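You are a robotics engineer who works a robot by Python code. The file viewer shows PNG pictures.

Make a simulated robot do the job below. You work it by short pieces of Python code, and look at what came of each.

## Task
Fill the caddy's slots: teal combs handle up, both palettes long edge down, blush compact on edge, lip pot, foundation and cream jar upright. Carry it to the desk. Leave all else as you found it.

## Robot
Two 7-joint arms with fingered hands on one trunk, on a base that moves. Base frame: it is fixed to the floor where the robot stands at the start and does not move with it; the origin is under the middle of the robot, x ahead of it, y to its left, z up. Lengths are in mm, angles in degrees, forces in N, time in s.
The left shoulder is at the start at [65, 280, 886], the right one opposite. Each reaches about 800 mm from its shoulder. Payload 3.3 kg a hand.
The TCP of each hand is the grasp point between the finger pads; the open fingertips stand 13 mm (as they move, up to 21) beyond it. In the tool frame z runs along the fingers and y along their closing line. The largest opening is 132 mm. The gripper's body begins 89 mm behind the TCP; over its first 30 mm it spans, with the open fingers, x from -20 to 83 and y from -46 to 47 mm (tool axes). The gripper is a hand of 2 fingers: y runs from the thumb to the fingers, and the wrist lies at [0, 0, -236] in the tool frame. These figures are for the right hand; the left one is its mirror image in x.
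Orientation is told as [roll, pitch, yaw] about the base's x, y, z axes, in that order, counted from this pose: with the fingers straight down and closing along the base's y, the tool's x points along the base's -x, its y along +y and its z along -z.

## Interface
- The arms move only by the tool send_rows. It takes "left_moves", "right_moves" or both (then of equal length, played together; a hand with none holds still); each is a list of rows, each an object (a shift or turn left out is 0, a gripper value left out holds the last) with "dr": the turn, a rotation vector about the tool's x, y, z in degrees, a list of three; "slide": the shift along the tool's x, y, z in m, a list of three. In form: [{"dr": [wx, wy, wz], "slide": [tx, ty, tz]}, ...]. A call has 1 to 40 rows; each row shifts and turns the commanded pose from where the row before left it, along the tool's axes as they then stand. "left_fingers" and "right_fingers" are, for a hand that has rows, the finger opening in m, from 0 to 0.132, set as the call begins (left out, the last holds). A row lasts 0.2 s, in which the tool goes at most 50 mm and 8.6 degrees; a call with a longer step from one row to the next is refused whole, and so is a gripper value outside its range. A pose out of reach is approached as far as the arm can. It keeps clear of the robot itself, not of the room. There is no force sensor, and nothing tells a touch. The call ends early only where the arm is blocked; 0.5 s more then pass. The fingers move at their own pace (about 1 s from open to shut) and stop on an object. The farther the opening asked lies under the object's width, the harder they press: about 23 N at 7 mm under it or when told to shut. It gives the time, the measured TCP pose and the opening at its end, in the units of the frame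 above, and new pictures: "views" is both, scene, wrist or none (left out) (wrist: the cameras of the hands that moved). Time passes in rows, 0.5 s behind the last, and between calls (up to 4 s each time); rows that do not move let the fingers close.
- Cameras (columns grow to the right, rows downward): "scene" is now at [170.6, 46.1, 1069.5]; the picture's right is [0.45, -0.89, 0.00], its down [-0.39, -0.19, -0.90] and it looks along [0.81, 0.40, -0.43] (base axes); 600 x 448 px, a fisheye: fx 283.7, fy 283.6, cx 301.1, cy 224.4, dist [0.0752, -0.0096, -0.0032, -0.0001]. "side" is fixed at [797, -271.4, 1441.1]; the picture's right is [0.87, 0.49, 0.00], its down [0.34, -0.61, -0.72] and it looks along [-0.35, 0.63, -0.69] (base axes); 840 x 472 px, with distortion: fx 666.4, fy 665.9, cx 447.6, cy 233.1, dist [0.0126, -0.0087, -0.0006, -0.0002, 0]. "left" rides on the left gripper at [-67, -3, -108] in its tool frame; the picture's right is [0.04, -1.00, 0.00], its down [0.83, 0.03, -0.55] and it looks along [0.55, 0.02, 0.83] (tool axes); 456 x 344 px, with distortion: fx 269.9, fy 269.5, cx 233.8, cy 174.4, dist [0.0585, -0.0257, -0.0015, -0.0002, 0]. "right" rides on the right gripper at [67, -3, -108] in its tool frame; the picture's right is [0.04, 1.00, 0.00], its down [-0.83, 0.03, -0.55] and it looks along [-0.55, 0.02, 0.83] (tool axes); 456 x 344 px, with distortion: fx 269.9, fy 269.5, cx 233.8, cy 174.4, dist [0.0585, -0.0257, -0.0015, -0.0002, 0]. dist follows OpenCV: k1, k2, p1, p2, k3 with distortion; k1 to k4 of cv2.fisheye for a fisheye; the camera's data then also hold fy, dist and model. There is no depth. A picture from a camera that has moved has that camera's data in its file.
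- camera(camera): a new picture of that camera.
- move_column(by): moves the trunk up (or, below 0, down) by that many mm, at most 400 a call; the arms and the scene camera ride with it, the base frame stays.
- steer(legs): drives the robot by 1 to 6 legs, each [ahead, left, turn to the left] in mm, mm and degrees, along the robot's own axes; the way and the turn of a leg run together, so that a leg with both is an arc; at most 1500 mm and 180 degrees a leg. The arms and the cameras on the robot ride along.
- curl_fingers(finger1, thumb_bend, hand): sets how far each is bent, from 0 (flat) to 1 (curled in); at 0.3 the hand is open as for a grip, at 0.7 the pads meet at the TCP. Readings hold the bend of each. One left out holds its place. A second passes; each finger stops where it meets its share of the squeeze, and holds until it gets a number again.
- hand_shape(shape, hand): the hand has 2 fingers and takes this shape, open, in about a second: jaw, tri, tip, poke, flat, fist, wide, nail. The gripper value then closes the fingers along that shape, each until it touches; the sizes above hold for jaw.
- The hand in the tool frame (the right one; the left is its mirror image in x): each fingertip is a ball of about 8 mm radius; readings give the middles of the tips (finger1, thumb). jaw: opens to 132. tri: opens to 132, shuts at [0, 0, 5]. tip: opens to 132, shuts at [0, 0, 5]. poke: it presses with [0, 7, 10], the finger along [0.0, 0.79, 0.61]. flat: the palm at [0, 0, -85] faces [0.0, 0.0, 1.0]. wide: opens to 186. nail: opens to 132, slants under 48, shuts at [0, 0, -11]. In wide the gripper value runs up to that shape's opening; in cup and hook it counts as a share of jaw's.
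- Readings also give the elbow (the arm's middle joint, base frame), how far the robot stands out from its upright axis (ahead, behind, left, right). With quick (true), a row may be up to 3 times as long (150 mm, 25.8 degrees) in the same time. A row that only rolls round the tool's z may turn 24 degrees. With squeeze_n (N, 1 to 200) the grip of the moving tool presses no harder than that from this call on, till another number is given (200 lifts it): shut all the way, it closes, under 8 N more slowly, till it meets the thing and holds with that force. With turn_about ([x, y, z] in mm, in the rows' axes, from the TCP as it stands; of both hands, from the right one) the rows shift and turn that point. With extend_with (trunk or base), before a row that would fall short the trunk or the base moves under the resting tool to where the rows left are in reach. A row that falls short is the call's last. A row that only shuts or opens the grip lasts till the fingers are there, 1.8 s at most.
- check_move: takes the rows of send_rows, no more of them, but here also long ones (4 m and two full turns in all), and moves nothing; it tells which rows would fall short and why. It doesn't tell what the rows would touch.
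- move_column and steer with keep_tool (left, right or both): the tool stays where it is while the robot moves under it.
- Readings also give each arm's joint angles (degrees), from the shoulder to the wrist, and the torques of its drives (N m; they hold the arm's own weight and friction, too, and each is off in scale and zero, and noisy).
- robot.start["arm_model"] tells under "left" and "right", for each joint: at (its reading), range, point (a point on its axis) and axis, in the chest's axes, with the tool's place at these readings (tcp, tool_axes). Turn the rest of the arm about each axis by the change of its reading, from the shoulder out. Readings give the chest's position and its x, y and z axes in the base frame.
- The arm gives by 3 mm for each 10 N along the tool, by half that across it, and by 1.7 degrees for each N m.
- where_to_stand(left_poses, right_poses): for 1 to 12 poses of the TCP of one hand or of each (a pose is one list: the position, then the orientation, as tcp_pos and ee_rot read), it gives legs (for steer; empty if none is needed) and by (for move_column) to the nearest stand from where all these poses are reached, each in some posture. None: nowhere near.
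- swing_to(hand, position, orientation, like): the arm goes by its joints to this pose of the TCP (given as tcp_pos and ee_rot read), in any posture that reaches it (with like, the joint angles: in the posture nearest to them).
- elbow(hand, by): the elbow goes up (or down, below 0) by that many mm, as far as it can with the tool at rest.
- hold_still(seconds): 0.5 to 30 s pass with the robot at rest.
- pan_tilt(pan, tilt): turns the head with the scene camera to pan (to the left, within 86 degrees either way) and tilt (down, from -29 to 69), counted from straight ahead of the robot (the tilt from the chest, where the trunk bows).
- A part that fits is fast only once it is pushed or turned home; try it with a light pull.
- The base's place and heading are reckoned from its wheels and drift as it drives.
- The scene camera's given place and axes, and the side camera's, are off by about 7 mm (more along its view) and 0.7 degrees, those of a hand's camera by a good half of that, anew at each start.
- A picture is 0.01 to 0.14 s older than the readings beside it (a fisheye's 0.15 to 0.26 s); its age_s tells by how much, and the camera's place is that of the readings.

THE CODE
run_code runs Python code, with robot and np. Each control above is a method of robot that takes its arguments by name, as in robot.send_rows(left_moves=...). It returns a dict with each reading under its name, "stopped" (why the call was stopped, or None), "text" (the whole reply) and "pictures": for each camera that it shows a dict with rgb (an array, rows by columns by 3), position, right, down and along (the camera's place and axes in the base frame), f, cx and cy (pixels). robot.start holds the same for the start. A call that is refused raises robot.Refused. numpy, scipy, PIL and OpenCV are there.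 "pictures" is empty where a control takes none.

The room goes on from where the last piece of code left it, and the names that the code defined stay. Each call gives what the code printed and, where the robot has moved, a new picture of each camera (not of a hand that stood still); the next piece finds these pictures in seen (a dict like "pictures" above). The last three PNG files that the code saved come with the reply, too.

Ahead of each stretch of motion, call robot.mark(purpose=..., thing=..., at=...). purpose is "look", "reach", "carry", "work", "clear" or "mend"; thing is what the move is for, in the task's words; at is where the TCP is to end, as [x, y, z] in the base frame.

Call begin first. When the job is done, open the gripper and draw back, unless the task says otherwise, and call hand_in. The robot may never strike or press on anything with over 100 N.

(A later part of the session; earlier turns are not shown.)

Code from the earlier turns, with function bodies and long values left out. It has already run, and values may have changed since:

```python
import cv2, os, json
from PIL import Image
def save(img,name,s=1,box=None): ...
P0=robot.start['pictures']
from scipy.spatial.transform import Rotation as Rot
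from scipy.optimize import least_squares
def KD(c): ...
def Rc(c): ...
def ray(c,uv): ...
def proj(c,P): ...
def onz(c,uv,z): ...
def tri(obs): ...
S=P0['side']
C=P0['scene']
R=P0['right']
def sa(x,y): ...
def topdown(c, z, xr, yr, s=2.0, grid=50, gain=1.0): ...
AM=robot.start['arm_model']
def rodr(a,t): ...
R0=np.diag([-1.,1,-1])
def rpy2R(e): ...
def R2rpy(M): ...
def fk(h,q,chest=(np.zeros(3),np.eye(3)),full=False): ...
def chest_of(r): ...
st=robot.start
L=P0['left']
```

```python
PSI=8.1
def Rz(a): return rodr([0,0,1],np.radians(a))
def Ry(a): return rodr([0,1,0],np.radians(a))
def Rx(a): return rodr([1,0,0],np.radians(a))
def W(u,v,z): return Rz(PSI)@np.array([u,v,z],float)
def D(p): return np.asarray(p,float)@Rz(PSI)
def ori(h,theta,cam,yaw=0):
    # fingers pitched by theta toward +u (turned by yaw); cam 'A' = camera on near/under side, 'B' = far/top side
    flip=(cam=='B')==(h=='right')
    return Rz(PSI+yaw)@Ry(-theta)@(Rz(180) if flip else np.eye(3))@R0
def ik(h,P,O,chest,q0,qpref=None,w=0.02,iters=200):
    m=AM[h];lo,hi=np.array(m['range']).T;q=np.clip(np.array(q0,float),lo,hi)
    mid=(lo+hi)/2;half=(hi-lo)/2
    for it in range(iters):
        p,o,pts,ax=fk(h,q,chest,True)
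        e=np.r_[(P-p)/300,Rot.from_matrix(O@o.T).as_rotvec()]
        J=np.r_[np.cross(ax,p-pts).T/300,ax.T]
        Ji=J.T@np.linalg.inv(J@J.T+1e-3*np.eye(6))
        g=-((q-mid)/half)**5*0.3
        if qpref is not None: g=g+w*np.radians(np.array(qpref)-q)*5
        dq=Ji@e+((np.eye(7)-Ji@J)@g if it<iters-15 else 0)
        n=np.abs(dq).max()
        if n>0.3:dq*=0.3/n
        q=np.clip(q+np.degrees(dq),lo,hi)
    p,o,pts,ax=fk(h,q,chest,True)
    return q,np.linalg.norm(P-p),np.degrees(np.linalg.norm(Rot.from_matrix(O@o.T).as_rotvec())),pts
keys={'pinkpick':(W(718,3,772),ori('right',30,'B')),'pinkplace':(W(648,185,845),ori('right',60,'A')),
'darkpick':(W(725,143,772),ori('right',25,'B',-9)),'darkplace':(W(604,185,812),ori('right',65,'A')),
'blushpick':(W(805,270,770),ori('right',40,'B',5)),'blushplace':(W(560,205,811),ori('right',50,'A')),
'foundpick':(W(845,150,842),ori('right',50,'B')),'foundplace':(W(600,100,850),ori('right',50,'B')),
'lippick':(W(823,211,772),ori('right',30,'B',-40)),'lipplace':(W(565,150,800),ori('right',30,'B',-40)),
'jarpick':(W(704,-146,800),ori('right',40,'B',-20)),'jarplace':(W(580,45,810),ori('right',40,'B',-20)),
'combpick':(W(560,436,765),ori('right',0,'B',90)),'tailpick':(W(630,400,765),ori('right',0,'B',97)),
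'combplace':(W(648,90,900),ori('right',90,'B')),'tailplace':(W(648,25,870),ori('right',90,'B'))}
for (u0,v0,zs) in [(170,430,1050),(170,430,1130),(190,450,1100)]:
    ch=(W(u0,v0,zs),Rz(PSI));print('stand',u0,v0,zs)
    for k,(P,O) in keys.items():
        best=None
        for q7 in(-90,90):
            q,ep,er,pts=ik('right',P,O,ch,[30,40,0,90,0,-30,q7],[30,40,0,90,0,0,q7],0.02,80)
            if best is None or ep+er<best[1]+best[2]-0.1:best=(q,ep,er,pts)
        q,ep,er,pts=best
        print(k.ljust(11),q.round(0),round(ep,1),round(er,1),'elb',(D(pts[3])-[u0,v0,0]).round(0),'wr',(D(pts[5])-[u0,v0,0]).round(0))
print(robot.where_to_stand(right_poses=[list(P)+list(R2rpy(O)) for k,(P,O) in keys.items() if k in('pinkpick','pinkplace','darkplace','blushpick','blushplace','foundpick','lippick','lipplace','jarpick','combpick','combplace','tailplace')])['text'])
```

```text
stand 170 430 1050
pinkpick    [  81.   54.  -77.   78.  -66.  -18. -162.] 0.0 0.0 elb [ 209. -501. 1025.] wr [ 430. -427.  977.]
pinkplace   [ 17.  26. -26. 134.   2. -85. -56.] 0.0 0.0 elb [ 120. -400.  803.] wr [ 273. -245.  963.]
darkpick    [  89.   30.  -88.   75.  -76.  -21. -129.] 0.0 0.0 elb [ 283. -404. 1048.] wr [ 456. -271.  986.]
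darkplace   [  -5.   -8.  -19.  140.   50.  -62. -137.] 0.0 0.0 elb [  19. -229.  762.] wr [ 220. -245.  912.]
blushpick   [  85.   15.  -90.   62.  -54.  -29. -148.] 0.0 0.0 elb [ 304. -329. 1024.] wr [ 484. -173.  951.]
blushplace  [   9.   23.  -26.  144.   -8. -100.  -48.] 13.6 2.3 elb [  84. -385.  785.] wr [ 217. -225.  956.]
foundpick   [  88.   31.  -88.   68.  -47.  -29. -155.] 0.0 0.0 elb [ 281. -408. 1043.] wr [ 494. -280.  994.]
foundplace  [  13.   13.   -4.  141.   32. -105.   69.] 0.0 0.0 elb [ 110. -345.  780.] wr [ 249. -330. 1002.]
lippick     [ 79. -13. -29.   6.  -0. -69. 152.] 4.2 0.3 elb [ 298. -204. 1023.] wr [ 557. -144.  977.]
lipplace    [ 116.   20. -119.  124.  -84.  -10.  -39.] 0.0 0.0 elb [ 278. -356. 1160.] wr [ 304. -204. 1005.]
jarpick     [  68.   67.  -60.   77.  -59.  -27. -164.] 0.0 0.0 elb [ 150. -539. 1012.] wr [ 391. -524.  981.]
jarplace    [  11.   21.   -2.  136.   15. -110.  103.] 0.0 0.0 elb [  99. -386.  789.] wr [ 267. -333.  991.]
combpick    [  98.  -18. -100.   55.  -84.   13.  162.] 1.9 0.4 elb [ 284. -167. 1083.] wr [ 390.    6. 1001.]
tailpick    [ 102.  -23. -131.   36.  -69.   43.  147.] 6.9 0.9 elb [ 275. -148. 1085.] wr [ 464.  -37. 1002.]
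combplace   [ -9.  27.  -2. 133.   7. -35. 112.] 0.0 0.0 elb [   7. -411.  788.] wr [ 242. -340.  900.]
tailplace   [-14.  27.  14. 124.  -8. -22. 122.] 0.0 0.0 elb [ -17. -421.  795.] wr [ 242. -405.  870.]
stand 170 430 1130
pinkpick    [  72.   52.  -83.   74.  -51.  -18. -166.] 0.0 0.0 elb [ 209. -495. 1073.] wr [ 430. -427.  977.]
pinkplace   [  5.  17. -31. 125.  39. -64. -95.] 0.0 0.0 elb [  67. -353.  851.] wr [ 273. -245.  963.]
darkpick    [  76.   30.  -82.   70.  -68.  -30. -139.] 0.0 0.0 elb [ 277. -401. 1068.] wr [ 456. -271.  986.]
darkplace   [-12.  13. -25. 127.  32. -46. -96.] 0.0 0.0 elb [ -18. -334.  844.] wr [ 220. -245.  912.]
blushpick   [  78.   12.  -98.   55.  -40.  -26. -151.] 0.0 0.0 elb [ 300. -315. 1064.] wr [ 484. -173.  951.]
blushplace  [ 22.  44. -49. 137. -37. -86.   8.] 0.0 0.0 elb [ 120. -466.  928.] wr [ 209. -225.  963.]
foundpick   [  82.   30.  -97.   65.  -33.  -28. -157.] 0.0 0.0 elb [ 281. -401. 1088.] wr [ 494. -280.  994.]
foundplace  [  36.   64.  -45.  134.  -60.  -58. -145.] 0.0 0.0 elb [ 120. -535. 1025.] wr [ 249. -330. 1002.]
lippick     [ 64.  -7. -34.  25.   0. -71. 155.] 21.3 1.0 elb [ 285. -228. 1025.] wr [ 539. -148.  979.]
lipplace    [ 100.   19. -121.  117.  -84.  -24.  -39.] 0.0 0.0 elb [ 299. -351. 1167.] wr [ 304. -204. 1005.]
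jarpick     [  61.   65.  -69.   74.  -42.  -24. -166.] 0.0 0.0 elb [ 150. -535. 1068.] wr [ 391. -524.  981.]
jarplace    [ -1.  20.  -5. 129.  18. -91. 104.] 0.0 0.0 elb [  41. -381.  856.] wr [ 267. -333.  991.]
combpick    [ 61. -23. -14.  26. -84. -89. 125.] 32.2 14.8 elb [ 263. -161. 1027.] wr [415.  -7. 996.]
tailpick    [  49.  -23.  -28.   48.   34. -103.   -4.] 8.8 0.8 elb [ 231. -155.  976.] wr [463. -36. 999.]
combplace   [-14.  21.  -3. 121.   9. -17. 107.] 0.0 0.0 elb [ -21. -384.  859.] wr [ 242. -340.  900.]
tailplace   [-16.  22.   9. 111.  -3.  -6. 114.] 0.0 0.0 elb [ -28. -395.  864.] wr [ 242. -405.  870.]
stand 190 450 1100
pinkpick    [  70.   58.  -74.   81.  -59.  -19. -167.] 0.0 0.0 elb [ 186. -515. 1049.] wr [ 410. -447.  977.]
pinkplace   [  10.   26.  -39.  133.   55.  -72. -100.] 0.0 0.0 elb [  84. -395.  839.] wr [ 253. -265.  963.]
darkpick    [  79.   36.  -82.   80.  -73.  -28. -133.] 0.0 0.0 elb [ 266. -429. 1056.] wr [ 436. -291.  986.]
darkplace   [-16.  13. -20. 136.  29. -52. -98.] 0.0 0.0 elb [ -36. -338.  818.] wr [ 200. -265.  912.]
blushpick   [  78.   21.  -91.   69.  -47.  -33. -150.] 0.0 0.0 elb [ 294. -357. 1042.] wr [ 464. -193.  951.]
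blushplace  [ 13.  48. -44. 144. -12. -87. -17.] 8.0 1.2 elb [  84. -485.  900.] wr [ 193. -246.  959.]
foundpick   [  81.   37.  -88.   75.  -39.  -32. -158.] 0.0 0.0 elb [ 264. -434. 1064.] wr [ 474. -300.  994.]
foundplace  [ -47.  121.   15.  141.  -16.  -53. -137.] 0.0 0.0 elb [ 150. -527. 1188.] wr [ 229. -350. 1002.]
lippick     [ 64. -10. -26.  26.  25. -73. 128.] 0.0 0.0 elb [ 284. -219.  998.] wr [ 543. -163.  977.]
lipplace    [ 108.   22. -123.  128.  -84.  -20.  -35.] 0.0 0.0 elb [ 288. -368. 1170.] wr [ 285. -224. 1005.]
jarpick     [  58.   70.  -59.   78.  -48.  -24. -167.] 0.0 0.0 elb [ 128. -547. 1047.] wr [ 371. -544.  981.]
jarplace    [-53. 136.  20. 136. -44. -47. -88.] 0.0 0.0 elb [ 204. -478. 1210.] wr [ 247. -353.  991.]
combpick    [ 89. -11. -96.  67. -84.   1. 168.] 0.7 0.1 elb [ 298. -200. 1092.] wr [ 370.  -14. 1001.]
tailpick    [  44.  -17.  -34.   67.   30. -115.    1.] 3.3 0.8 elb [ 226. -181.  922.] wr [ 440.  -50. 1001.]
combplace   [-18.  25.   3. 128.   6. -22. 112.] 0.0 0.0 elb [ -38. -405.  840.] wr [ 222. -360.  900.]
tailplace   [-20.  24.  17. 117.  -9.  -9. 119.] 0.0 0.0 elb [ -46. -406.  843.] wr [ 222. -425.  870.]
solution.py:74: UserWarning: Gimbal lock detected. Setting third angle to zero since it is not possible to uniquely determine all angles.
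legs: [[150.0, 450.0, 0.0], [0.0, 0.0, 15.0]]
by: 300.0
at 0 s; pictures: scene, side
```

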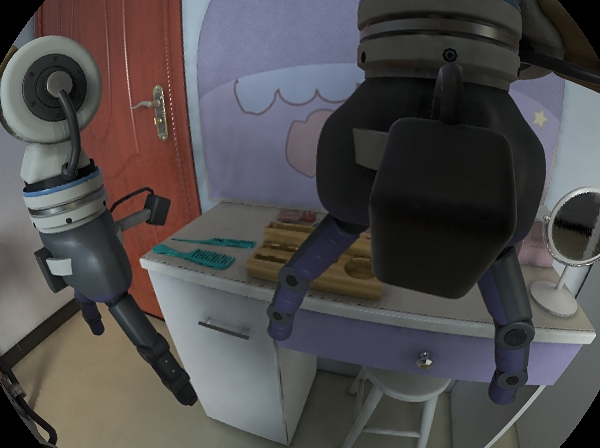

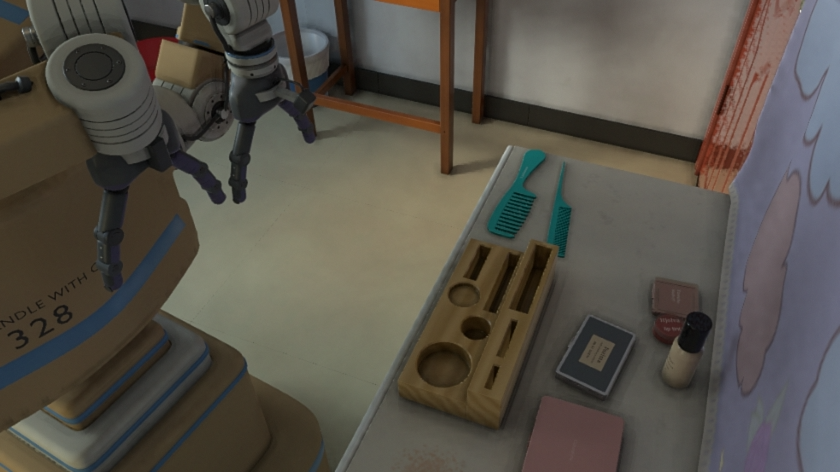

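```python
import warnings; warnings.filterwarnings('ignore')
LOG=[]
def show(r,hs=('right',)):
    print('stopped:',r['stopped'],'t',r['time_s'])
    for h in hs:
        print(h,'tcpD',D(r[h+'_tcp_pos']),'rot',r[h+'_ee_rot'],'w',r[h+'_gripper_width'],'tips',r[h+'_fingertips'],'q',r[h+'_joint angles'],'tq',r[h+'_joint torques'],'elbD',D(r[h+'_elbow']))
    print('base',r['robot x, y, heading'],'chest',r['chest position'],r['chest axes'][0],'travel',r['trunk travel left (down, up)'])
robot.mark(purpose='reach',thing='pink palette',at=W(718,3,772).round().tolist())
r=robot.move_column(by=260); show(r,('left','right'))
b=W(185,465,0); print(b)
r=robot.steer(legs=[[float(b[0]),float(b[1]),PSI]]); show(r,('left','right')); last=r
print(r['text'])
```

```text
stopped: None t 3.8
left tcpD [ 265.8  224.1 1113.7] rot [0.0, 0.0, 0.0] w 131.8 tips [[0.9, 74.1, 4.9], [0.5, -74.7, 4.7]] q [0.5, 146.9, 50.0, 129.4, -59.3, 63.8, -92.1] tq [3.77, 3.06, 1.56, -4.82, -0.08, 0.05, -0.08] elbD [ 113.8  410.1 1401.1]
right tcpD [ 259.2    3.1 1210.6] rot [-0.2, -5.6, 0.0] w 131.8 tips [[0.3, 73.9, 5.1], [-0.9, -74.2, 4.9]] q [151.1, -18.2, -116.3, 52.0, 79.1, 115.9, -129.8] tq [9.19, 7.63, 2.5, -5.02, -0.15, -0.01, -0.1] elbD [ 153.3 -190.8 1370.9]
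base [0.8, -0.4, 0.0] chest [11.2, 2.0, 1145.8] [0.9991, -0.0001, -0.0431] travel [-431.0, 330.0]
[117.6 486.4   0. ]
stopped: None t 6.8
left tcpD [ 378.5  733.1 1114.8] rot [0.1, -0.1, 8.3] w 131.8 tips [[0.9, 74.1, 4.9], [0.5, -74.7, 4.7]] q [0.5, 147.0, 50.2, 129.4, -59.2, 64.0, -91.9] tq [4.52, 2.06, 1.57, -4.38, -0.09, -0.1, -0.06] elbD [ 202.5  895.6 1404.7]
right tcpD [ 404.3  515.2 1210.4] rot [-0.1, -5.6, 8.3] w 131.8 tips [[0.3, 73.9, 5.1], [-0.9, -74.2, 4.9]] q [151.3, -18.1, -116.3, 52.2, 79.2, 115.8, -129.7] tq [8.14, 7.82, 2.53, -4.96, -0.11, 0.03, -0.05] elbD [ 326.5  307.2 1371.9]
base [78.4, 493.7, 8.0] chest [90.5, 492.5, 1146.1] [0.9886, 0.1445, -0.0428] travel [-428.0, 332.0]
time_s: 6.8
left_tcp_pos: [271.4, 779.1, 1114.8]
left_ee_rot: [0.1, -0.1, 8.3]
left_gripper_width: 131.8
left_shape: jaw
left_bend: [0.3, 0.3]
left_fingertips: [[0.9, 74.1, 4.9], [0.5, -74.7, 4.7]]
left_joint angles: [0.5, 147.0, 50.2, 129.4, -59.2, 64.0, -91.9]
left_joint torques: [4.52, 2.06, 1.57, -4.38, -0.09, -0.1, -0.06]
left_elbow: [74.3, 915.2, 1404.7]
right_tcp_pos: [327.7, 567.0, 1210.4]
right_ee_rot: [-0.1, -5.6, 8.3]
right_gripper_width: 131.8
right_shape: jaw
right_bend: [0.3, 0.3]
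right_fingertips: [[0.3, 73.9, 5.1], [-0.9, -74.2, 4.9]]
right_joint angles: [151.3, -18.1, -116.3, 52.2, 79.2, 115.8, -129.7]
right_joint torques: [8.14, 7.82, 2.53, -4.96, -0.11, 0.03, -0.05]
right_elbow: [280.0, 350.1, 1371.9]
trunk travel left (down, up): [-428.0, 332.0]
robot x, y, heading: [78.4, 493.7, 8.0]
stands out: [340.0, 295.0, 494.0, 345.0]
chest position: [90.5, 492.5, 1146.1]
chest axes: [[0.9886, 0.1445, -0.0428], [-0.1446, 0.9895, -0.0008], [0.0422, 0.007, 0.9991]]
head pan, tilt: [26.5, 25.4]
at 7 s; pictures: scene, right, left, side
```

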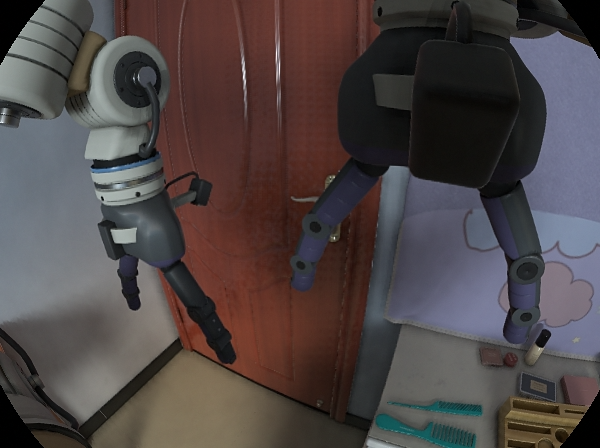

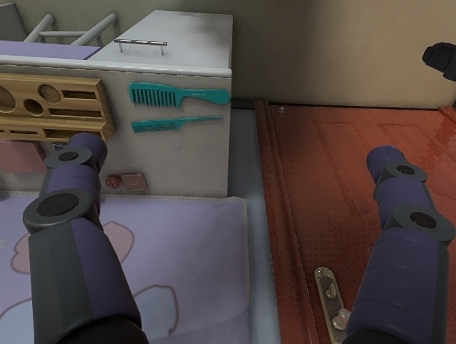

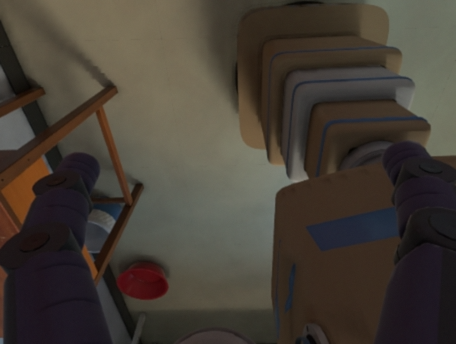

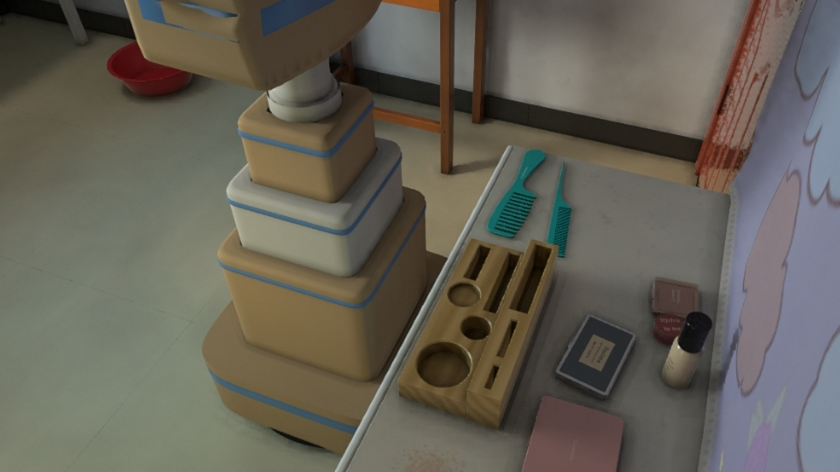

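```python
V1=dict(seen)
def survey(ch,keys,seeds=None):
    cD=D(ch[0]);cD[2]=0
    for k,(P,O) in keys.items():
        res=[]
        for s in ([30,40,-30,90,0,-30],[70,40,-70,70,-50,-30]):
          for q7 in(-100,100):
            q,ep,er,pts=ik('right',P,O,ch,s+[q7],None,0.02,60)
            lo,hi=np.array(AM['right']['range']).T
            res.append((round(ep+er,0),-min((q-lo).min(),(hi-q).min()),q,pts))
        res.sort(key=lambda a:a[:2]);e,mg,q,pts=res[0]
        print(k.ljust(11),q.round(0),e,round(-mg),'elb',(D(pts[3])-cD).round(0),'wr',(D(pts[5])-cD).round(0))
ch=chest_of(last)
survey(ch,keys);print()
survey((ch[0]+W(55,0,0),ch[1]),keys)
save(seen['right']['rgb'],'a.png',3,(0,40,280,240))
```

```text
pinkpick    [ 40.  16.  29.  64. -41. -74.  99.] 0.0 39 elb [ 205. -375.  941.] wr [ 441. -472.  977.]
pinkplace   [ 45.  58. -79. 122.  17. -62. -21.] 0.0 22 elb [ 144. -512. 1017.] wr [ 284. -290.  963.]
darkpick    [  88.   32. -107.   67.  -53.  -14. -136.] 0.0 31 elb [ 278. -412. 1117.] wr [ 467. -316.  986.]
darkplace   [ 17.  50. -68. 122.  52. -48. -60.] 0.0 22 elb [  83. -487.  948.] wr [ 231. -290.  912.]
blushpick   [  85.   14. -116.   53.  -31.  -15. -143.] 0.0 29 elb [ 303. -325. 1095.] wr [ 495. -218.  951.]
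blushplace  [ 31.  52. -81. 133.  55. -72. -59.] 0.0 11 elb [ 118. -495.  972.] wr [ 220. -270.  963.]
foundpick   [ 46.   8.  -0.  60. -13. -53. 102.] 0.0 31 elb [ 238. -321.  957.] wr [ 505. -325.  994.]
foundplace  [  61.   78.  -83.  128.  -24.  -48. -163.] 0.0 9 elb [  97. -560. 1102.] wr [ 260. -375. 1002.]
lippick     [ 73.  -8. -31.   5.  -0. -58. 152.] 25.0 3 elb [ 296. -226. 1074.] wr [ 548. -191.  981.]
lipplace    [ 104.   26. -127.  116.  -76.  -28.  -49.] 0.0 8 elb [ 288. -389. 1182.] wr [ 315. -249. 1005.]
jarpick     [ 37.  28.  31.  60. -31. -61. 103.] 0.0 51 elb [ 181. -430.  953.] wr [ 402. -569.  981.]
jarplace    [  63.   70.  -78.  121.  -60.  -52. -124.] 0.0 23 elb [ 132. -545. 1089.] wr [ 278. -378.  991.]
combpick    [ 86.  -9. -99.  57. -79.  -1. 156.] 0.0 5 elb [ 298. -207. 1109.] wr [ 401.  -39. 1001.]
tailpick    [ 66. -14. -14.  23. -71. -83.  82.] 0.0 9 elb [ 282. -204. 1046.] wr [ 471.  -75. 1001.]
combplace   [ -4.  50. -30. 112.  36. -15. 127.] 0.0 32 elb [  22. -496.  946.] wr [ 253. -385.  900.]
tailplace   [-11.  25.  14. 101.  -8.   1. 117.] 0.0 43 elb [ -14. -410.  884.] wr [ 253. -450.  870.]

pinkpick    [ 34.   7.  46.  81. -50. -85.  94.] 0.0 30 elb [ 186. -335.  912.] wr [ 386. -472.  977.]
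pinkplace   [ 24.  55. -71. 132.  51. -62. -59.] 0.0 12 elb [  99. -503.  972.] wr [ 229. -290.  963.]
darkpick    [  86.   41. -102.   87.  -58.  -24. -129.] 0.0 26 elb [ 253. -453. 1112.] wr [ 412. -316.  986.]
darkplace   [-10.  41. -44. 131.  49. -41. -78.] 0.0 13 elb [ -10. -459.  915.] wr [ 176. -290.  912.]
blushpick   [  85.   24. -112.   76.  -35.  -30. -140.] 0.0 32 elb [ 292. -374. 1099.] wr [ 440. -218.  951.]
blushplace  [ -22.    4.  -17.  143.   39.  -64. -117.] 0.0 1 elb [ -75. -292.  868.] wr [ 165. -270.  963.]
foundpick   [ 34.   7.   4.  81. -17. -62. 104.] 0.0 30 elb [ 194. -319.  915.] wr [ 450. -325.  994.]
foundplace  [  16.   85.  -46.  138.  -13.  -52. -172.] 2.0 0 elb [  50. -569. 1104.] wr [ 205. -375. 1002.]
lippick     [  75.    1.  -65.   20.  -53.  -50. -145.] 0.0 18 elb [ 300. -260. 1072.] wr [ 518. -188.  977.]
lipplace    [ 107.   21. -134.  130.  -77.  -31.  -31.] 0.0 7 elb [ 293. -367. 1196.] wr [ 261. -249. 1005.]
jarpick     [ 30.  20.  48.  76. -39. -70.  99.] 0.0 43 elb [ 160. -402.  920.] wr [ 347. -569.  981.]
jarplace    [  52.   76.  -70.  133.  -62.  -57. -119.] 0.0 11 elb [  97. -558. 1091.] wr [ 223. -378.  991.]
combpick    [ 105.  -12. -129.   87.  -49.   14. -170.] 0.0 2 elb [ 296. -200. 1188.] wr [ 346.  -39. 1001.]
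tailpick    [  88.   -3. -103.   61.  -77.    2.  148.] 0.0 7 elb [ 306. -236. 1117.] wr [ 416.  -75. 1001.]
combplace   [-13.  57. -35. 121.  49. -12. 125.] 0.0 23 elb [  -5. -516.  972.] wr [ 198. -385.  900.]
tailplace   [-24.  29.  13. 110.   1.   3. 122.] 0.0 34 elb [ -69. -430.  909.] wr [ 198. -450.  870.]
at 7 s; pictures: a.png
```

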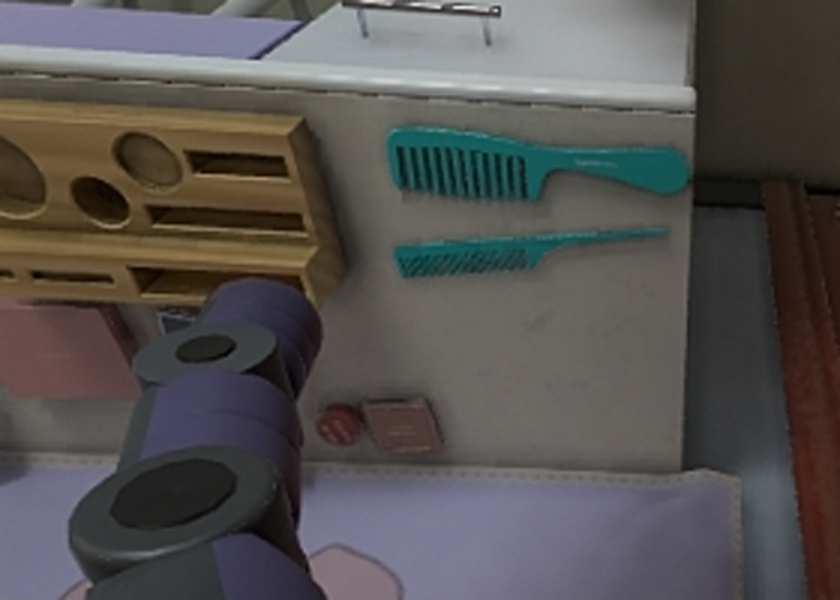

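```python
P=W(600,150,960);O=ori('right',30,'B')
qg,ep,er,pts=ik('right',P,O,ch,[50,30,-10,90,-30,-70,100]);print(qg,ep,er,D(pts[3]))
q0=np.array(last['right_joint angles'])
for t in np.linspace(0,1,11):
    p,o,pts,ax=fk('right',q0+(qg-q0)*t,ch,True);print(round(t,1),D(p).round(0),'wr',D(pts[5]).round(0),'el',D(pts[3]).round(0))
print(R2rpy(O))
```

```text
[  37.4    8.6    1.4  126.9   12.2 -115.    79. ] 74.28310824027322 18.02654680027292 [366.3 150.  926.6]
0.0 [ 400.  512. 1213.] wr [ 376.  512. 1448.] el [ 326.  308. 1370.]
0.1 [ 280.  564. 1223.] wr [ 404.  513. 1417.] el [ 366.  298. 1343.]
0.2 [ 209.  582. 1323.] wr [ 422.  507. 1393.] el [ 402.  286. 1309.]
0.3 [ 226.  566. 1452.] wr [ 437.  491. 1376.] el [ 431.  273. 1268.]
0.4 [ 322.  527. 1549.] wr [ 453.  464. 1362.] el [ 452.  258. 1222.]
0.5 [ 459.  473. 1579.] wr [ 472.  425. 1348.] el [ 464.  242. 1171.]
0.6 [ 595.  411. 1537.] wr [ 492.  376. 1327.] el [ 467.  225. 1118.]
0.7 [ 696.  345. 1435.] wr [ 506.  320. 1297.] el [ 458.  207. 1065.]
0.8 [ 744.  275. 1297.] wr [ 511.  260. 1258.] el [ 438.  189. 1013.]
0.9 [ 727.  203. 1148.] wr [ 501.  202. 1215.] el [407. 169. 966.]
1.0 [ 649.  137. 1015.] wr [ 474.  151. 1173.] el [366. 150. 927.]
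[   0.    30.  -171.9]
at 7 s; pictures: none, as the robot has not moved
```

```python
def ik_sw(h,P,O,chest,sw,q0,iters=40):
    # IK with a given elbow swivel (0 = down, 90 = outward), no joint limits
    q=np.array(q0,float);sg=1 if h=='left' else -1
    def f(q):
        p,o,pts,ax=fk(h,q,chest,True)
        n=pts[5]-pts[1];n/=np.linalg.norm(n);e=pts[3]-pts[1];e-=n*(e@n)
        out=chest[1][:,1]*sg; b=out-n*(out@n);b/=np.linalg.norm(b);a=np.cross(b,n)*(-sg)
        if h=='right': a=np.cross(n,b)*-1 if False else a
        dn=np.array([-0.3,0,-1.]); 
        if a@(chest[1]@dn)<0:a=-a
        s=np.degrees(np.arctan2(e@b,e@a))
        return np.r_[(p-P),300*Rot.from_matrix(o@O.T).as_rotvec(),3*((s-sw+180)%360-180)]
    r=least_squares(f,q,max_nfev=iters)
    q=(r.x+180)%360-180
    return q,np.linalg.norm(r.fun)
LO,HI=np.array(AM['right']['range']).T
def scan(P,O,chest,h='right',sws=(0,20,40,60,80,100,120)):
    q=np.array([40,10,0,80,0,-50,0.])
    q,_,_,_=ik(h,P,O,chest,q,None,0,30)
    for sw in sws:
        best=None
        for q7 in (q[6],q[6]+180):
            qq=q.copy();qq[6]=q7
            a,e=ik_sw(h,P,O,chest,sw,qq)
            if best is None or e<best[1]-0.5:best=(a,e)
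            if e<0.5:break
        q,e=best
        p,o,pts,ax=fk(h,q,chest,True)
        print('  ',sw,q.round(0),round(e),'mg',round(min((q-LO).min(),(HI-q).min())),'el',D(pts[3]).round(0))
for k,(P,O) in {'hover':(W(620,130,900),ori('right',30,'B')),'pinkpick':keys['pinkpick'],'pinkhoverplace':(W(648,185,920),ori('right',60,'A')),'pinkplace':keys['pinkplace'],'darkpick':keys['darkpick'],'darkplace':keys['darkplace']}.items():
    print(k);scan(P,O,ch)
```

```text
hover
   0 [  29.    7.    5.  119.   15. -117.   72.] 0 mg -2 el [331. 158. 899.]
   20 [  32.   24.  -16.  117.   51. -120.   61.] 0 mg -5 el [334.  83. 925.]
   40 [  43.   38.  -41.  114.   81. -126.   54.] 0 mg -11 el [351.  30. 976.]
   60 [  60.   46.  -69.  111.  104. -133.   51.] 0 mg -20 el [ 371.    3. 1036.]
   80 [  79.   47.  -98.  108.  123. -141.   52.] 0 mg -39 el [ 389.   -1. 1093.]
   100 [  95.   43. -123.  106.  138. -148.   55.] 0 mg -54 el [ 407.   12. 1141.]
   120 [ 105.   36. -143.  104.  151. -154.   60.] 0 mg -67 el [ 422.   36. 1178.]
pinkpick
   0 [ 40.  19.  26.  62. -46. -72. 106.] 0 mg 38 el [363.  90. 945.]
   20 [ 41.  27.  12.  58. -58. -61. 126.] 0 mg 26 el [361.  54. 965.]
   40 [ 45.  36.  -6.  56. -62. -48. 142.] 0 mg 22 el [360.  27. 989.]
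   60 [ 51.  43. -28.  56. -61. -35. 157.] 0 mg 15 el [ 361.    5. 1017.]
   80 [ 61.  49. -55.  59. -55. -21. 171.] 0 mg 1 el [ 364.  -10. 1051.]
   100 [  76.   52.  -89.   62.  -46.   -8. -173.] 0 mg -1 el [ 373.  -17. 1090.]
   120 [  92.   49. -123.   66.  -31.    1. -156.] 0 mg 16 el [ 387.  -10. 1130.]
pinkhoverplace
   0 [ 22.  -1.  22. 128. -88. -76. -20.] 0 mg -4 el [299. 187. 879.]
   20 [ 22.  14.   9. 128. -87. -74.  -1.] 0 mg -3 el [300. 118. 891.]
   40 [ 25.  30.  -6. 129. -78. -71.  12.] 0 mg 6 el [303.  52. 922.]
   60 [ 34.  44. -26. 129. -68. -68.  23.] 0 mg 15 el [313.  -1. 974.]
   80 [ 53.  56. -54. 129. -56. -66.  33.] 0 mg 15 el [ 330.  -34. 1042.]
   100 [ 84.  58. -95. 130. -44. -64.  44.] 0 mg 14 el [ 352.  -40. 1119.]
   120 [ 111.   50. -131.  130.  -32.  -62.   54.] 0 mg 14 el [ 376.  -16. 1193.]
pinkplace
   0 [  0.   1.   3. 122.  -5. -60. -86.] 0 mg 22 el [196. 188. 854.]
   20 [  2.  18. -10. 122.   1. -60. -70.] 0 mg 22 el [202. 109. 866.]
   40 [  7.  34. -25. 122.   6. -60. -54.] 0 mg 22 el [224.  40. 900.]
   60 [ 19.  48. -45. 122.  12. -61. -38.] 0 mg 22 el [258. -10. 952.]
   80 [ 43.  57. -77. 122.  17. -62. -22.] 0 mg 22 el [ 301.  -37. 1013.]
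   100 [  74.   57. -115.  121.   20.  -63.   -4.] 0 mg 23 el [ 346.  -36. 1078.]
   120 [  97.   47. -144.  121.   22.  -65.   14.] 0 mg 3 el [ 389.   -8. 1139.]
darkpick
   0 [ 37.   4.   1.  75.   5. -85.  92.] 0 mg 27 el [364. 175. 922.]
   20 [ 42.  13.   0.  68. -51. -79. 146.] 0 mg 26 el [381. 130. 946.]
   40 [ 49.  20. -14.  63. -66. -68. 169.] 0 mg 3 el [396. 100. 975.]
   60 [  56.   26.  -33.   61.  -69.  -55. -175.] 0 mg -3 el [ 407.   78. 1006.]
   80 [  65.   31.  -56.   62.  -68.  -40. -162.] 0 mg 10 el [ 417.   63. 1040.]
   100 [  76.   33.  -82.   64.  -62.  -26. -148.] 0 mg 22 el [ 428.   58. 1079.]
   120 [  89.   32. -109.   68.  -52.  -13. -134.] 0 mg 32 el [ 438.   64. 1121.]
darkplace
   0 [-14.   1.   2. 123.  -3. -43. -88.] 0 mg 21 el [125. 188. 858.]
   20 [-12.  18. -13. 123.  14. -43. -79.] 0 mg 21 el [136. 109. 869.]
   40 [ -5.  34. -32. 123.  30. -44. -71.] 0 mg 21 el [170.  42. 895.]
   60 [ 10.  47. -57. 122.  47. -47. -63.] 0 mg 22 el [221.  -3. 934.]
   80 [ 34.  53. -91. 121.  63. -51. -55.] 0 mg 21 el [282. -21. 976.]
   100 [  59.   49. -126.  120.   79.  -55.  -48.] 0 mg 5 el [ 343.   -9. 1015.]
   120 [  73.   38. -152.  118.   95.  -61.  -43.] 0 mg -11 el [ 395.   27. 1044.]
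at 7 s; pictures: none, as the robot has not moved
```

```python
from scipy.spatial.transform import Slerp
CMD={}
def meas(r,h): return np.array(r[h+'_tcp_pos'],float),rpy2R(r[h+'_ee_rot'])
def sync(r,hs=('left','right')):
    for h in hs: CMD[h]=meas(r,h)
sync(last)
def seg(a,b,step=40,astep=7.5,roll=None,n=None):
    # poses from a to b. roll: +1/-1 forces the sense of the turn about the tool's z
    (P0_,O0),(P1,O1)=a,b
    z0,z1=O0[:,2],O1[:,2];ax=np.cross(z0,z1);s=np.linalg.norm(ax);ang=np.arctan2(s,z0@z1)
    ax=ax/s if s>1e-9 else np.array([1.,0,0])
    M=(rodr(ax,ang)@O0).T@O1;ph=np.arctan2(M[1,0],M[0,0])
    if roll is not None and ph*roll<0 and abs(ph)>0.5: ph+=roll*2*np.pi
    if n is None: n=int(max(1,np.ceil(np.linalg.norm(P1-P0_)/step),np.ceil(np.degrees(np.hypot(ang,ph))/astep)))
    return [(P0_+(P1-P0_)*t,rodr(ax,ang*t)@O0@rodr([0,0,1],ph*t)) for t in np.arange(1,n+1)/n]
def chain(h,wps,**kw):
    cur=CMD[h];out=[]
    for w in wps:
        k=dict(kw);k.update(w[2] if len(w)>2 else {})
        out+=seg(cur,(np.array(w[0],float),w[1]),**k);cur=out[-1]
    return out
def torows(start,poses):
    rows=[];P,O=start
    for P1,O1 in poses:
        rows.append({'dr':np.degrees(Rot.from_matrix(O.T@O1).as_rotvec()).tolist(),'slide':(O.T@(P1-P)/1000).tolist()});P,O=P1,O1
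    return rows
def check(h,poses):
    rows=torows(CMD[h],poses)
    r=robot.check_move(**{h+'_moves':rows});print(len(rows),r['text'])
    return r
def go(h,poses,fingers=None,views='none',**kw):
    global last
    for i in range(0,len(poses),40):
        ps=poses[i:i+40];a={h+'_moves':torows(CMD[h],ps)}
        if fingers is not None and i==0:a[h+'_fingers']=fingers/1000
        if views!='none' and i+40>=len(poses):a['views']=views
        r=robot.send_rows(**a,**kw);last=r;CMD[h]=ps[-1]
        P,O=meas(r,h);e=np.linalg.norm(P-ps[-1][0]);ea=np.degrees(np.linalg.norm(Rot.from_matrix(O@ps[-1][1].T).as_rotvec()))
        if r['stopped'] or e>8:
            print('!! off',r['stopped'],e,ea);print(r['text']);sync(r,(h,));break
    show(r,(h,));print('errD',D(P-ps[-1][0]),'ang',round(ea,2))
    return r
hov=(W(620,110,900),ori('right',30,'B'))
for rl in(1,-1):
    ps=chain('right',[(*hov,{'roll':rl}),(W(718,3,800),ori('right',30,'B'))],astep=8.4)
    r=check('right',ps)
print({k:v for k,v in r.items() if k not in('pictures','text')})
```

```text
27 right hand would fall short: row 2, 3, 4, 5, 6, 7, 8, 9, 10, 11, 12, 13, 14, 15, 16, 17, 18, 19, 20, 21, 22, 23, 24, 25, 26, 27 (row 2: joint 3, 5 at its end (1 is at the shoulder); short by 24.0 mm and 8.0 degrees; another posture of the arm reaches the last pose; with extend_with the robot looks for a place from which the rows are in reach)
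right fingertips at the last pose, as now bent (base frame): [[723.0, 31.0, 798.0], [702.0, 177.0, 798.0]]
27 right hand would fall short: row 2, 3, 4, 5, 6, 7, 8, 9, 10, 11, 12, 13, 14, 15, 16, 17, 18, 19, 20, 21, 22, 23, 24, 25, 26, 27 (row 2: joint 3, 5 at its end (1 is at the shoulder); short by 24.0 mm and 8.0 degrees; another posture of the arm reaches the last pose; with extend_with the robot looks for a place from which the rows are in reach)
right fingertips at the last pose, as now bent (base frame): [[723.0, 31.0, 799.0], [702.0, 177.0, 798.0]]
{'stopped': None, 'right hand would fall short': 'row 2, 3, 4, 5, 6, 7, 8, 9, 10, 11, 12, 13, 14, 15, 16, 17, 18, 19, 20, 21, 22, 23, 24, 25, 26, 27 (row 2: joint 3, 5 at its end (1 is at the shoulder); short by 24.0 mm and 8.0 degrees; another posture of the arm reaches the last pose; with extend_with the robot looks for a place from which the rows are in reach)', 'right fingertips at the last pose, as now bent (base frame)': [[723.0, 31.0, 799.0], [702.0, 177.0, 798.0]]}
at 7 s; pictures: scene, side
```

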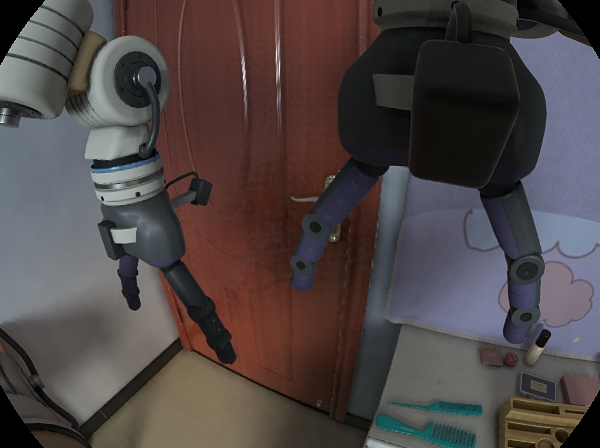

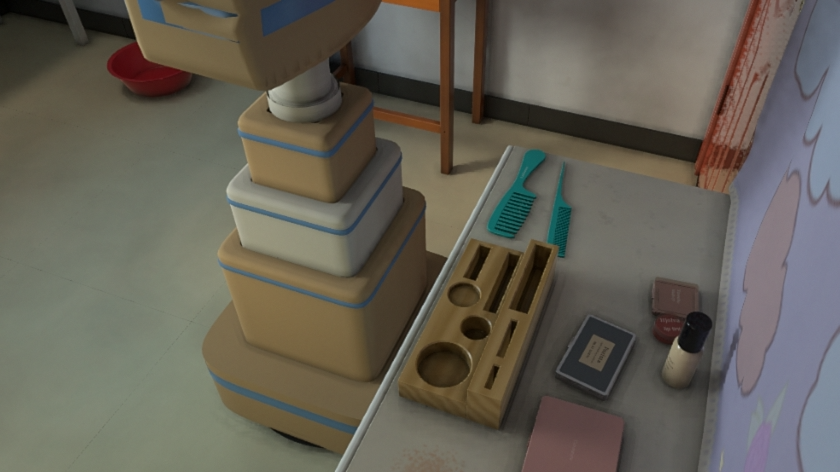

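```python
rng=np.random.default_rng(0)
def postures(P,O,chest,h='right',n=40):
    out=[]
    for i in range(n):
        s=np.array([rng.uniform(-10,110),rng.uniform(0,70),rng.uniform(-120,40),rng.uniform(40,130),rng.uniform(-60,60),rng.uniform(-80,30),rng.uniform(-150,150)])
        if h=='left': s[2]*=-1
        q,ep,er,pts=ik(h,P,O,chest,s,None,0,30)
        if ep<1 and er<0.3 and all(np.abs(q-o[1]).max()>12 for o in out): out.append((min((q-LO).min(),(HI-q).min()),q,D(pts[3])))
    out.sort(key=lambda a:-a[0]);return out
for P,th in((W(640,110,890),30),(W(640,110,890),40),(W(620,110,900),45),(W(718,3,860),35)):
    print(D(P),th)
    for mg,q,e in postures(P,ori('right',th,'B'),ch)[:6]:print('  ',round(mg),q.round(0),e.round(0))
```

```text
[640. 110. 890.] 30
   15 [  99.   58.  -95.  108.  -69.  -19. -133.] [ 354.  -39. 1163.]
   13 [ 124.   51. -134.  110.  -49.  -13. -126.] [ 356.  -21. 1232.]
   9 [ -46.  138.   27.  112.  -35.  -10. -121.] [ 363.    7. 1274.]
   8 [  88.   58.  -80.  107.  -76.  -22. -135.] [ 355.  -39. 1137.]
   3 [  33.   -3.   21.  113.   -8. -112.   76.] [348. 198. 908.]
   3 [  31.    5.   10.  112.   14. -112.   68.] [340. 163. 904.]
[640. 110. 890.] 40
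   26 [ 100.   64. -103.  118.  -56.  -31. -134.] [ 329.  -56. 1159.]
   23 [  90.   65.  -90.  117.  -61.  -32. -136.] [ 328.  -58. 1140.]
   15 [  74.   64.  -68.  117.  -69.  -35. -138.] [ 326.  -56. 1107.]
   13 [  27.   -8.   25.  120.   -4. -102.   68.] [321. 224. 893.]
   12 [  24.    3.    9.  119.   27. -103.   56.] [310. 172. 886.]
   10 [  25.   13.   -3.  118.   49. -105.   48.] [312. 131. 893.]
[620. 110. 900.] 45
   18 [  77.   70.  -75.  126.  -63.  -40. -136.] [ 301.  -70. 1118.]
   18 [  92.   70.  -95.  126.  -56.  -39. -135.] [ 303.  -71. 1143.]
   17 [ 103.   69. -109.  127.  -52.  -38. -134.] [ 306.  -69. 1161.]
   17 [  66.   68.  -61.  126.  -67.  -40. -137.] [ 301.  -68. 1100.]
   17 [ -43.  129.   19.  127.  -23.  -35. -127.] [ 332.  -27. 1261.]
   14 [  21.   -6.   19.  128.   16. -101.   55.] [294. 215. 878.]
[718.   3. 860.] 35
   26 [ 47.  11.  43.  75. -58. -89. 104.] [391. 122. 959.]
   24 [ 45.   5.  29.  82.  24. -91.  37.] [391. 156. 950.]
   24 [ 44.   5.  32.  83.   9. -91.  49.] [388. 156. 946.]
   24 [ 44.   5.  36.  83.  -8. -91.  62.] [386. 153. 945.]
   18 [ 107.   56. -126.   80.  -37.   -3. -154.] [ 357.  -35. 1177.]
   12 [ 88.  -5.  88.  70.  72. -36. -59.] [ 469.  192. 1125.]
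at 7 s; pictures: none, as the robot has not moved
```

```python
P,O=W(640,110,890),ori('right',40,'B')
qg,ep,er,pts=ik('right',P,O,ch,[100,64,-103,118,-56,-31,-134],None,0,30)
for t in np.linspace(0,1,6):
    p,o,pts,ax=fk('right',q0+(qg-q0)*t,ch,True);print(round(t,1),D(p).round(0),'wr',D(pts[5]).round(0),'el',D(pts[3]).round(0))
robot.mark(purpose='reach',thing='pink palette',at=W(718,3,772).round().tolist())
try:
    r=robot.swing_to(hand='right',position=P.tolist(),orientation=R2rpy(O).tolist(),like=qg.tolist());last=r;show(r);CMD['right']=(P,O)
    r=robot.pan_tilt(pan=-42,tilt=42);last=r
except robot.Refused as e: print(e)
```

```text
0.0 [ 400.  512. 1213.] wr [ 376.  512. 1448.] el [ 326.  308. 1370.]
0.2 [ 359.  543. 1247.] wr [ 481.  445. 1424.] el [ 381.  228. 1353.]
0.4 [ 460.  567. 1282.] wr [ 559.  364. 1352.] el [ 415.  145. 1309.]
0.6 [ 620.  504. 1197.] wr [ 588.  276. 1252.] el [ 419.   65. 1249.]
0.8 [ 696.  336. 1023.] wr [ 561.  189. 1150.] el [ 388.   -4. 1191.]
1.0 [640. 110. 890.] wr [ 488.  110. 1071.] el [ 328.  -57. 1148.]
stopped: None t 10.0
right tcpD [640.6 108.3 888.2] rot [-0.1, 40.1, -172.2] w 131.9 tips [[0.3, 73.9, 5.1], [-0.1, -75.4, 4.4]] q [90.7, 65.5, -92.0, 117.9, -59.3, -32.9, -136.2] tq [10.46, 1.73, 6.21, -0.85, 0.68, -0.44, -0.07] elbD [ 323.6  -57.7 1141.8]
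base [78.4, 493.2, 8.0] chest [92.3, 491.4, 1149.6] [0.9886, 0.1443, -0.0424] travel [-428.0, 332.0]
at 12 s; pictures: scene, right, side
```

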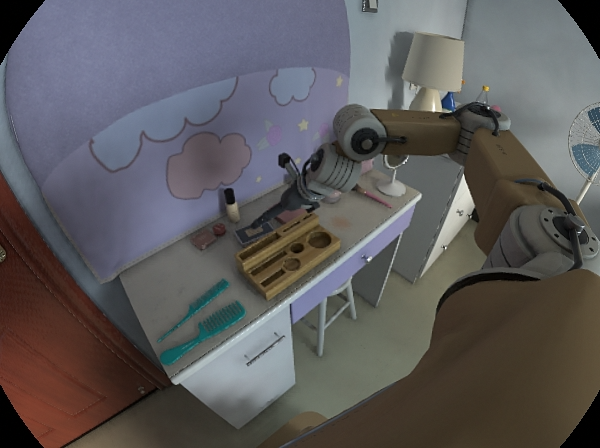

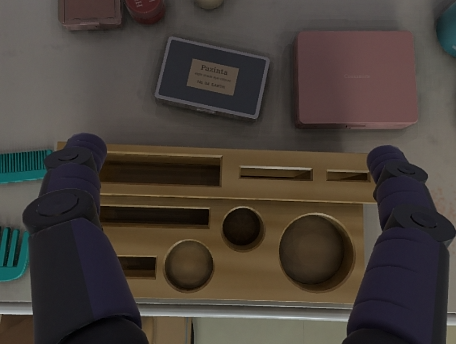

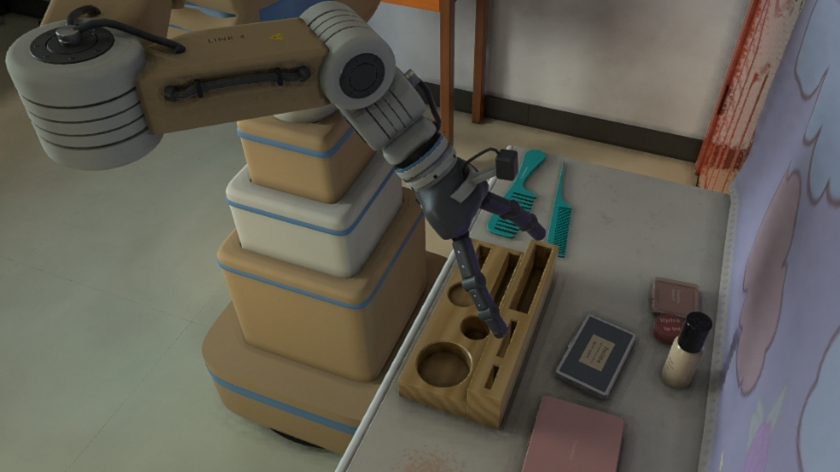

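```python
def snap(cam,n=4):
    ps=[robot.camera(camera=cam) for i in range(n)]
    c=dict(ps[-1]['pictures'][cam]); c['rgb']=np.mean([p['pictures'][cam]['rgb'] for p in ps],0).round().astype(np.uint8)
    c['rd']={k:v for k,v in last.items() if k not in('pictures','text')}
    return c
def zoom(c,box,s,name=None,gain=1.5,tick=10,polys=(),pts=(),gamma=1.0):
    img=c['rgb'] if isinstance(c,dict) else c
    x0,y0,x1,y1=[int(round(b)) for b in box]
    x0=max(x0,0);y0=max(y0,0);x1=min(x1,img.shape[1]);y1=min(y1,img.shape[0])
    im=cv2.resize(img[y0:y1,x0:x1].astype(np.float32),None,fx=s,fy=s,interpolation=cv2.INTER_CUBIC)
    im=np.clip(255*(np.clip(im,0,255)/255)**gamma*gain,0,255).astype(np.uint8)
    T=lambda uv:((np.asarray(uv,float)-[x0,y0]+.5)*s-.5)
    for pl in polys:
        col=(0,255,0)
        if isinstance(pl,tuple):pl,col=pl
        uv=proj(c,np.asarray(pl,float))
        if (uv<-5e3).any():continue
        cv2.polylines(im,[(T(uv)*16).round().astype(np.int32)],False,col,1,cv2.LINE_AA,4)
    for p in pts:
        uv=proj(c,p) if len(p)==3 else p
        cv2.drawMarker(im,tuple(int(a) for a in T(uv).round()),(255,0,0),cv2.MARKER_CROSS,9,1)
    if tick:
        for x in range((x0//tick+1)*tick,x1,tick):
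            X=int(T((x,0))[0]);cv2.line(im,(X,0),(X,6),(255,255,0),1)
            if x%(tick*2)==0:cv2.putText(im,str(x),(X-12,18),0,0.4,(255,255,0),1)
        for y in range((y0//tick+1)*tick,y1,tick):
            Y=int(T((0,y))[1]);cv2.line(im,(0,Y),(6,Y),(255,255,0),1)
            if y%(tick*2)==0:cv2.putText(im,str(y),(8,Y+4),0,0.4,(255,255,0),1)
    if name:Image.fromarray(im).save(name)
    return im
R2=snap('right');S2=snap('side');C2=snap('scene')
print(R2['position'],R2['rd'].keys())
zoom(R2,(90,130,400,320),5,'a.png',gamma=0.8,gain=1.4)
zoom(R2,(140,0,456,150),5,'b.png',gamma=0.8,gain=1.4)
zoom(C2,(150,130,450,390),5,'c.png',gamma=0.8,gain=1.2)
```

```text
[ 600.4  197.2 1013.8] dict_keys(['stopped', 'time_s', 'left_tcp_pos', 'left_ee_rot', 'left_gripper_width', 'left_shape', 'left_bend', 'left_fingertips', 'left_joint angles', 'left_joint torques', 'left_elbow', 'right_tcp_pos', 'right_ee_rot', 'right_gripper_width', 'right_shape', 'right_bend', 'right_fingertips', 'right_joint angles', 'right_joint torques', 'right_elbow', 'trunk travel left (down, up)', 'robot x, y, heading', 'stands out', 'chest position', 'chest axes', 'head pan, tilt'])
at 12 s; pictures: a.png, b.png, c.png
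```

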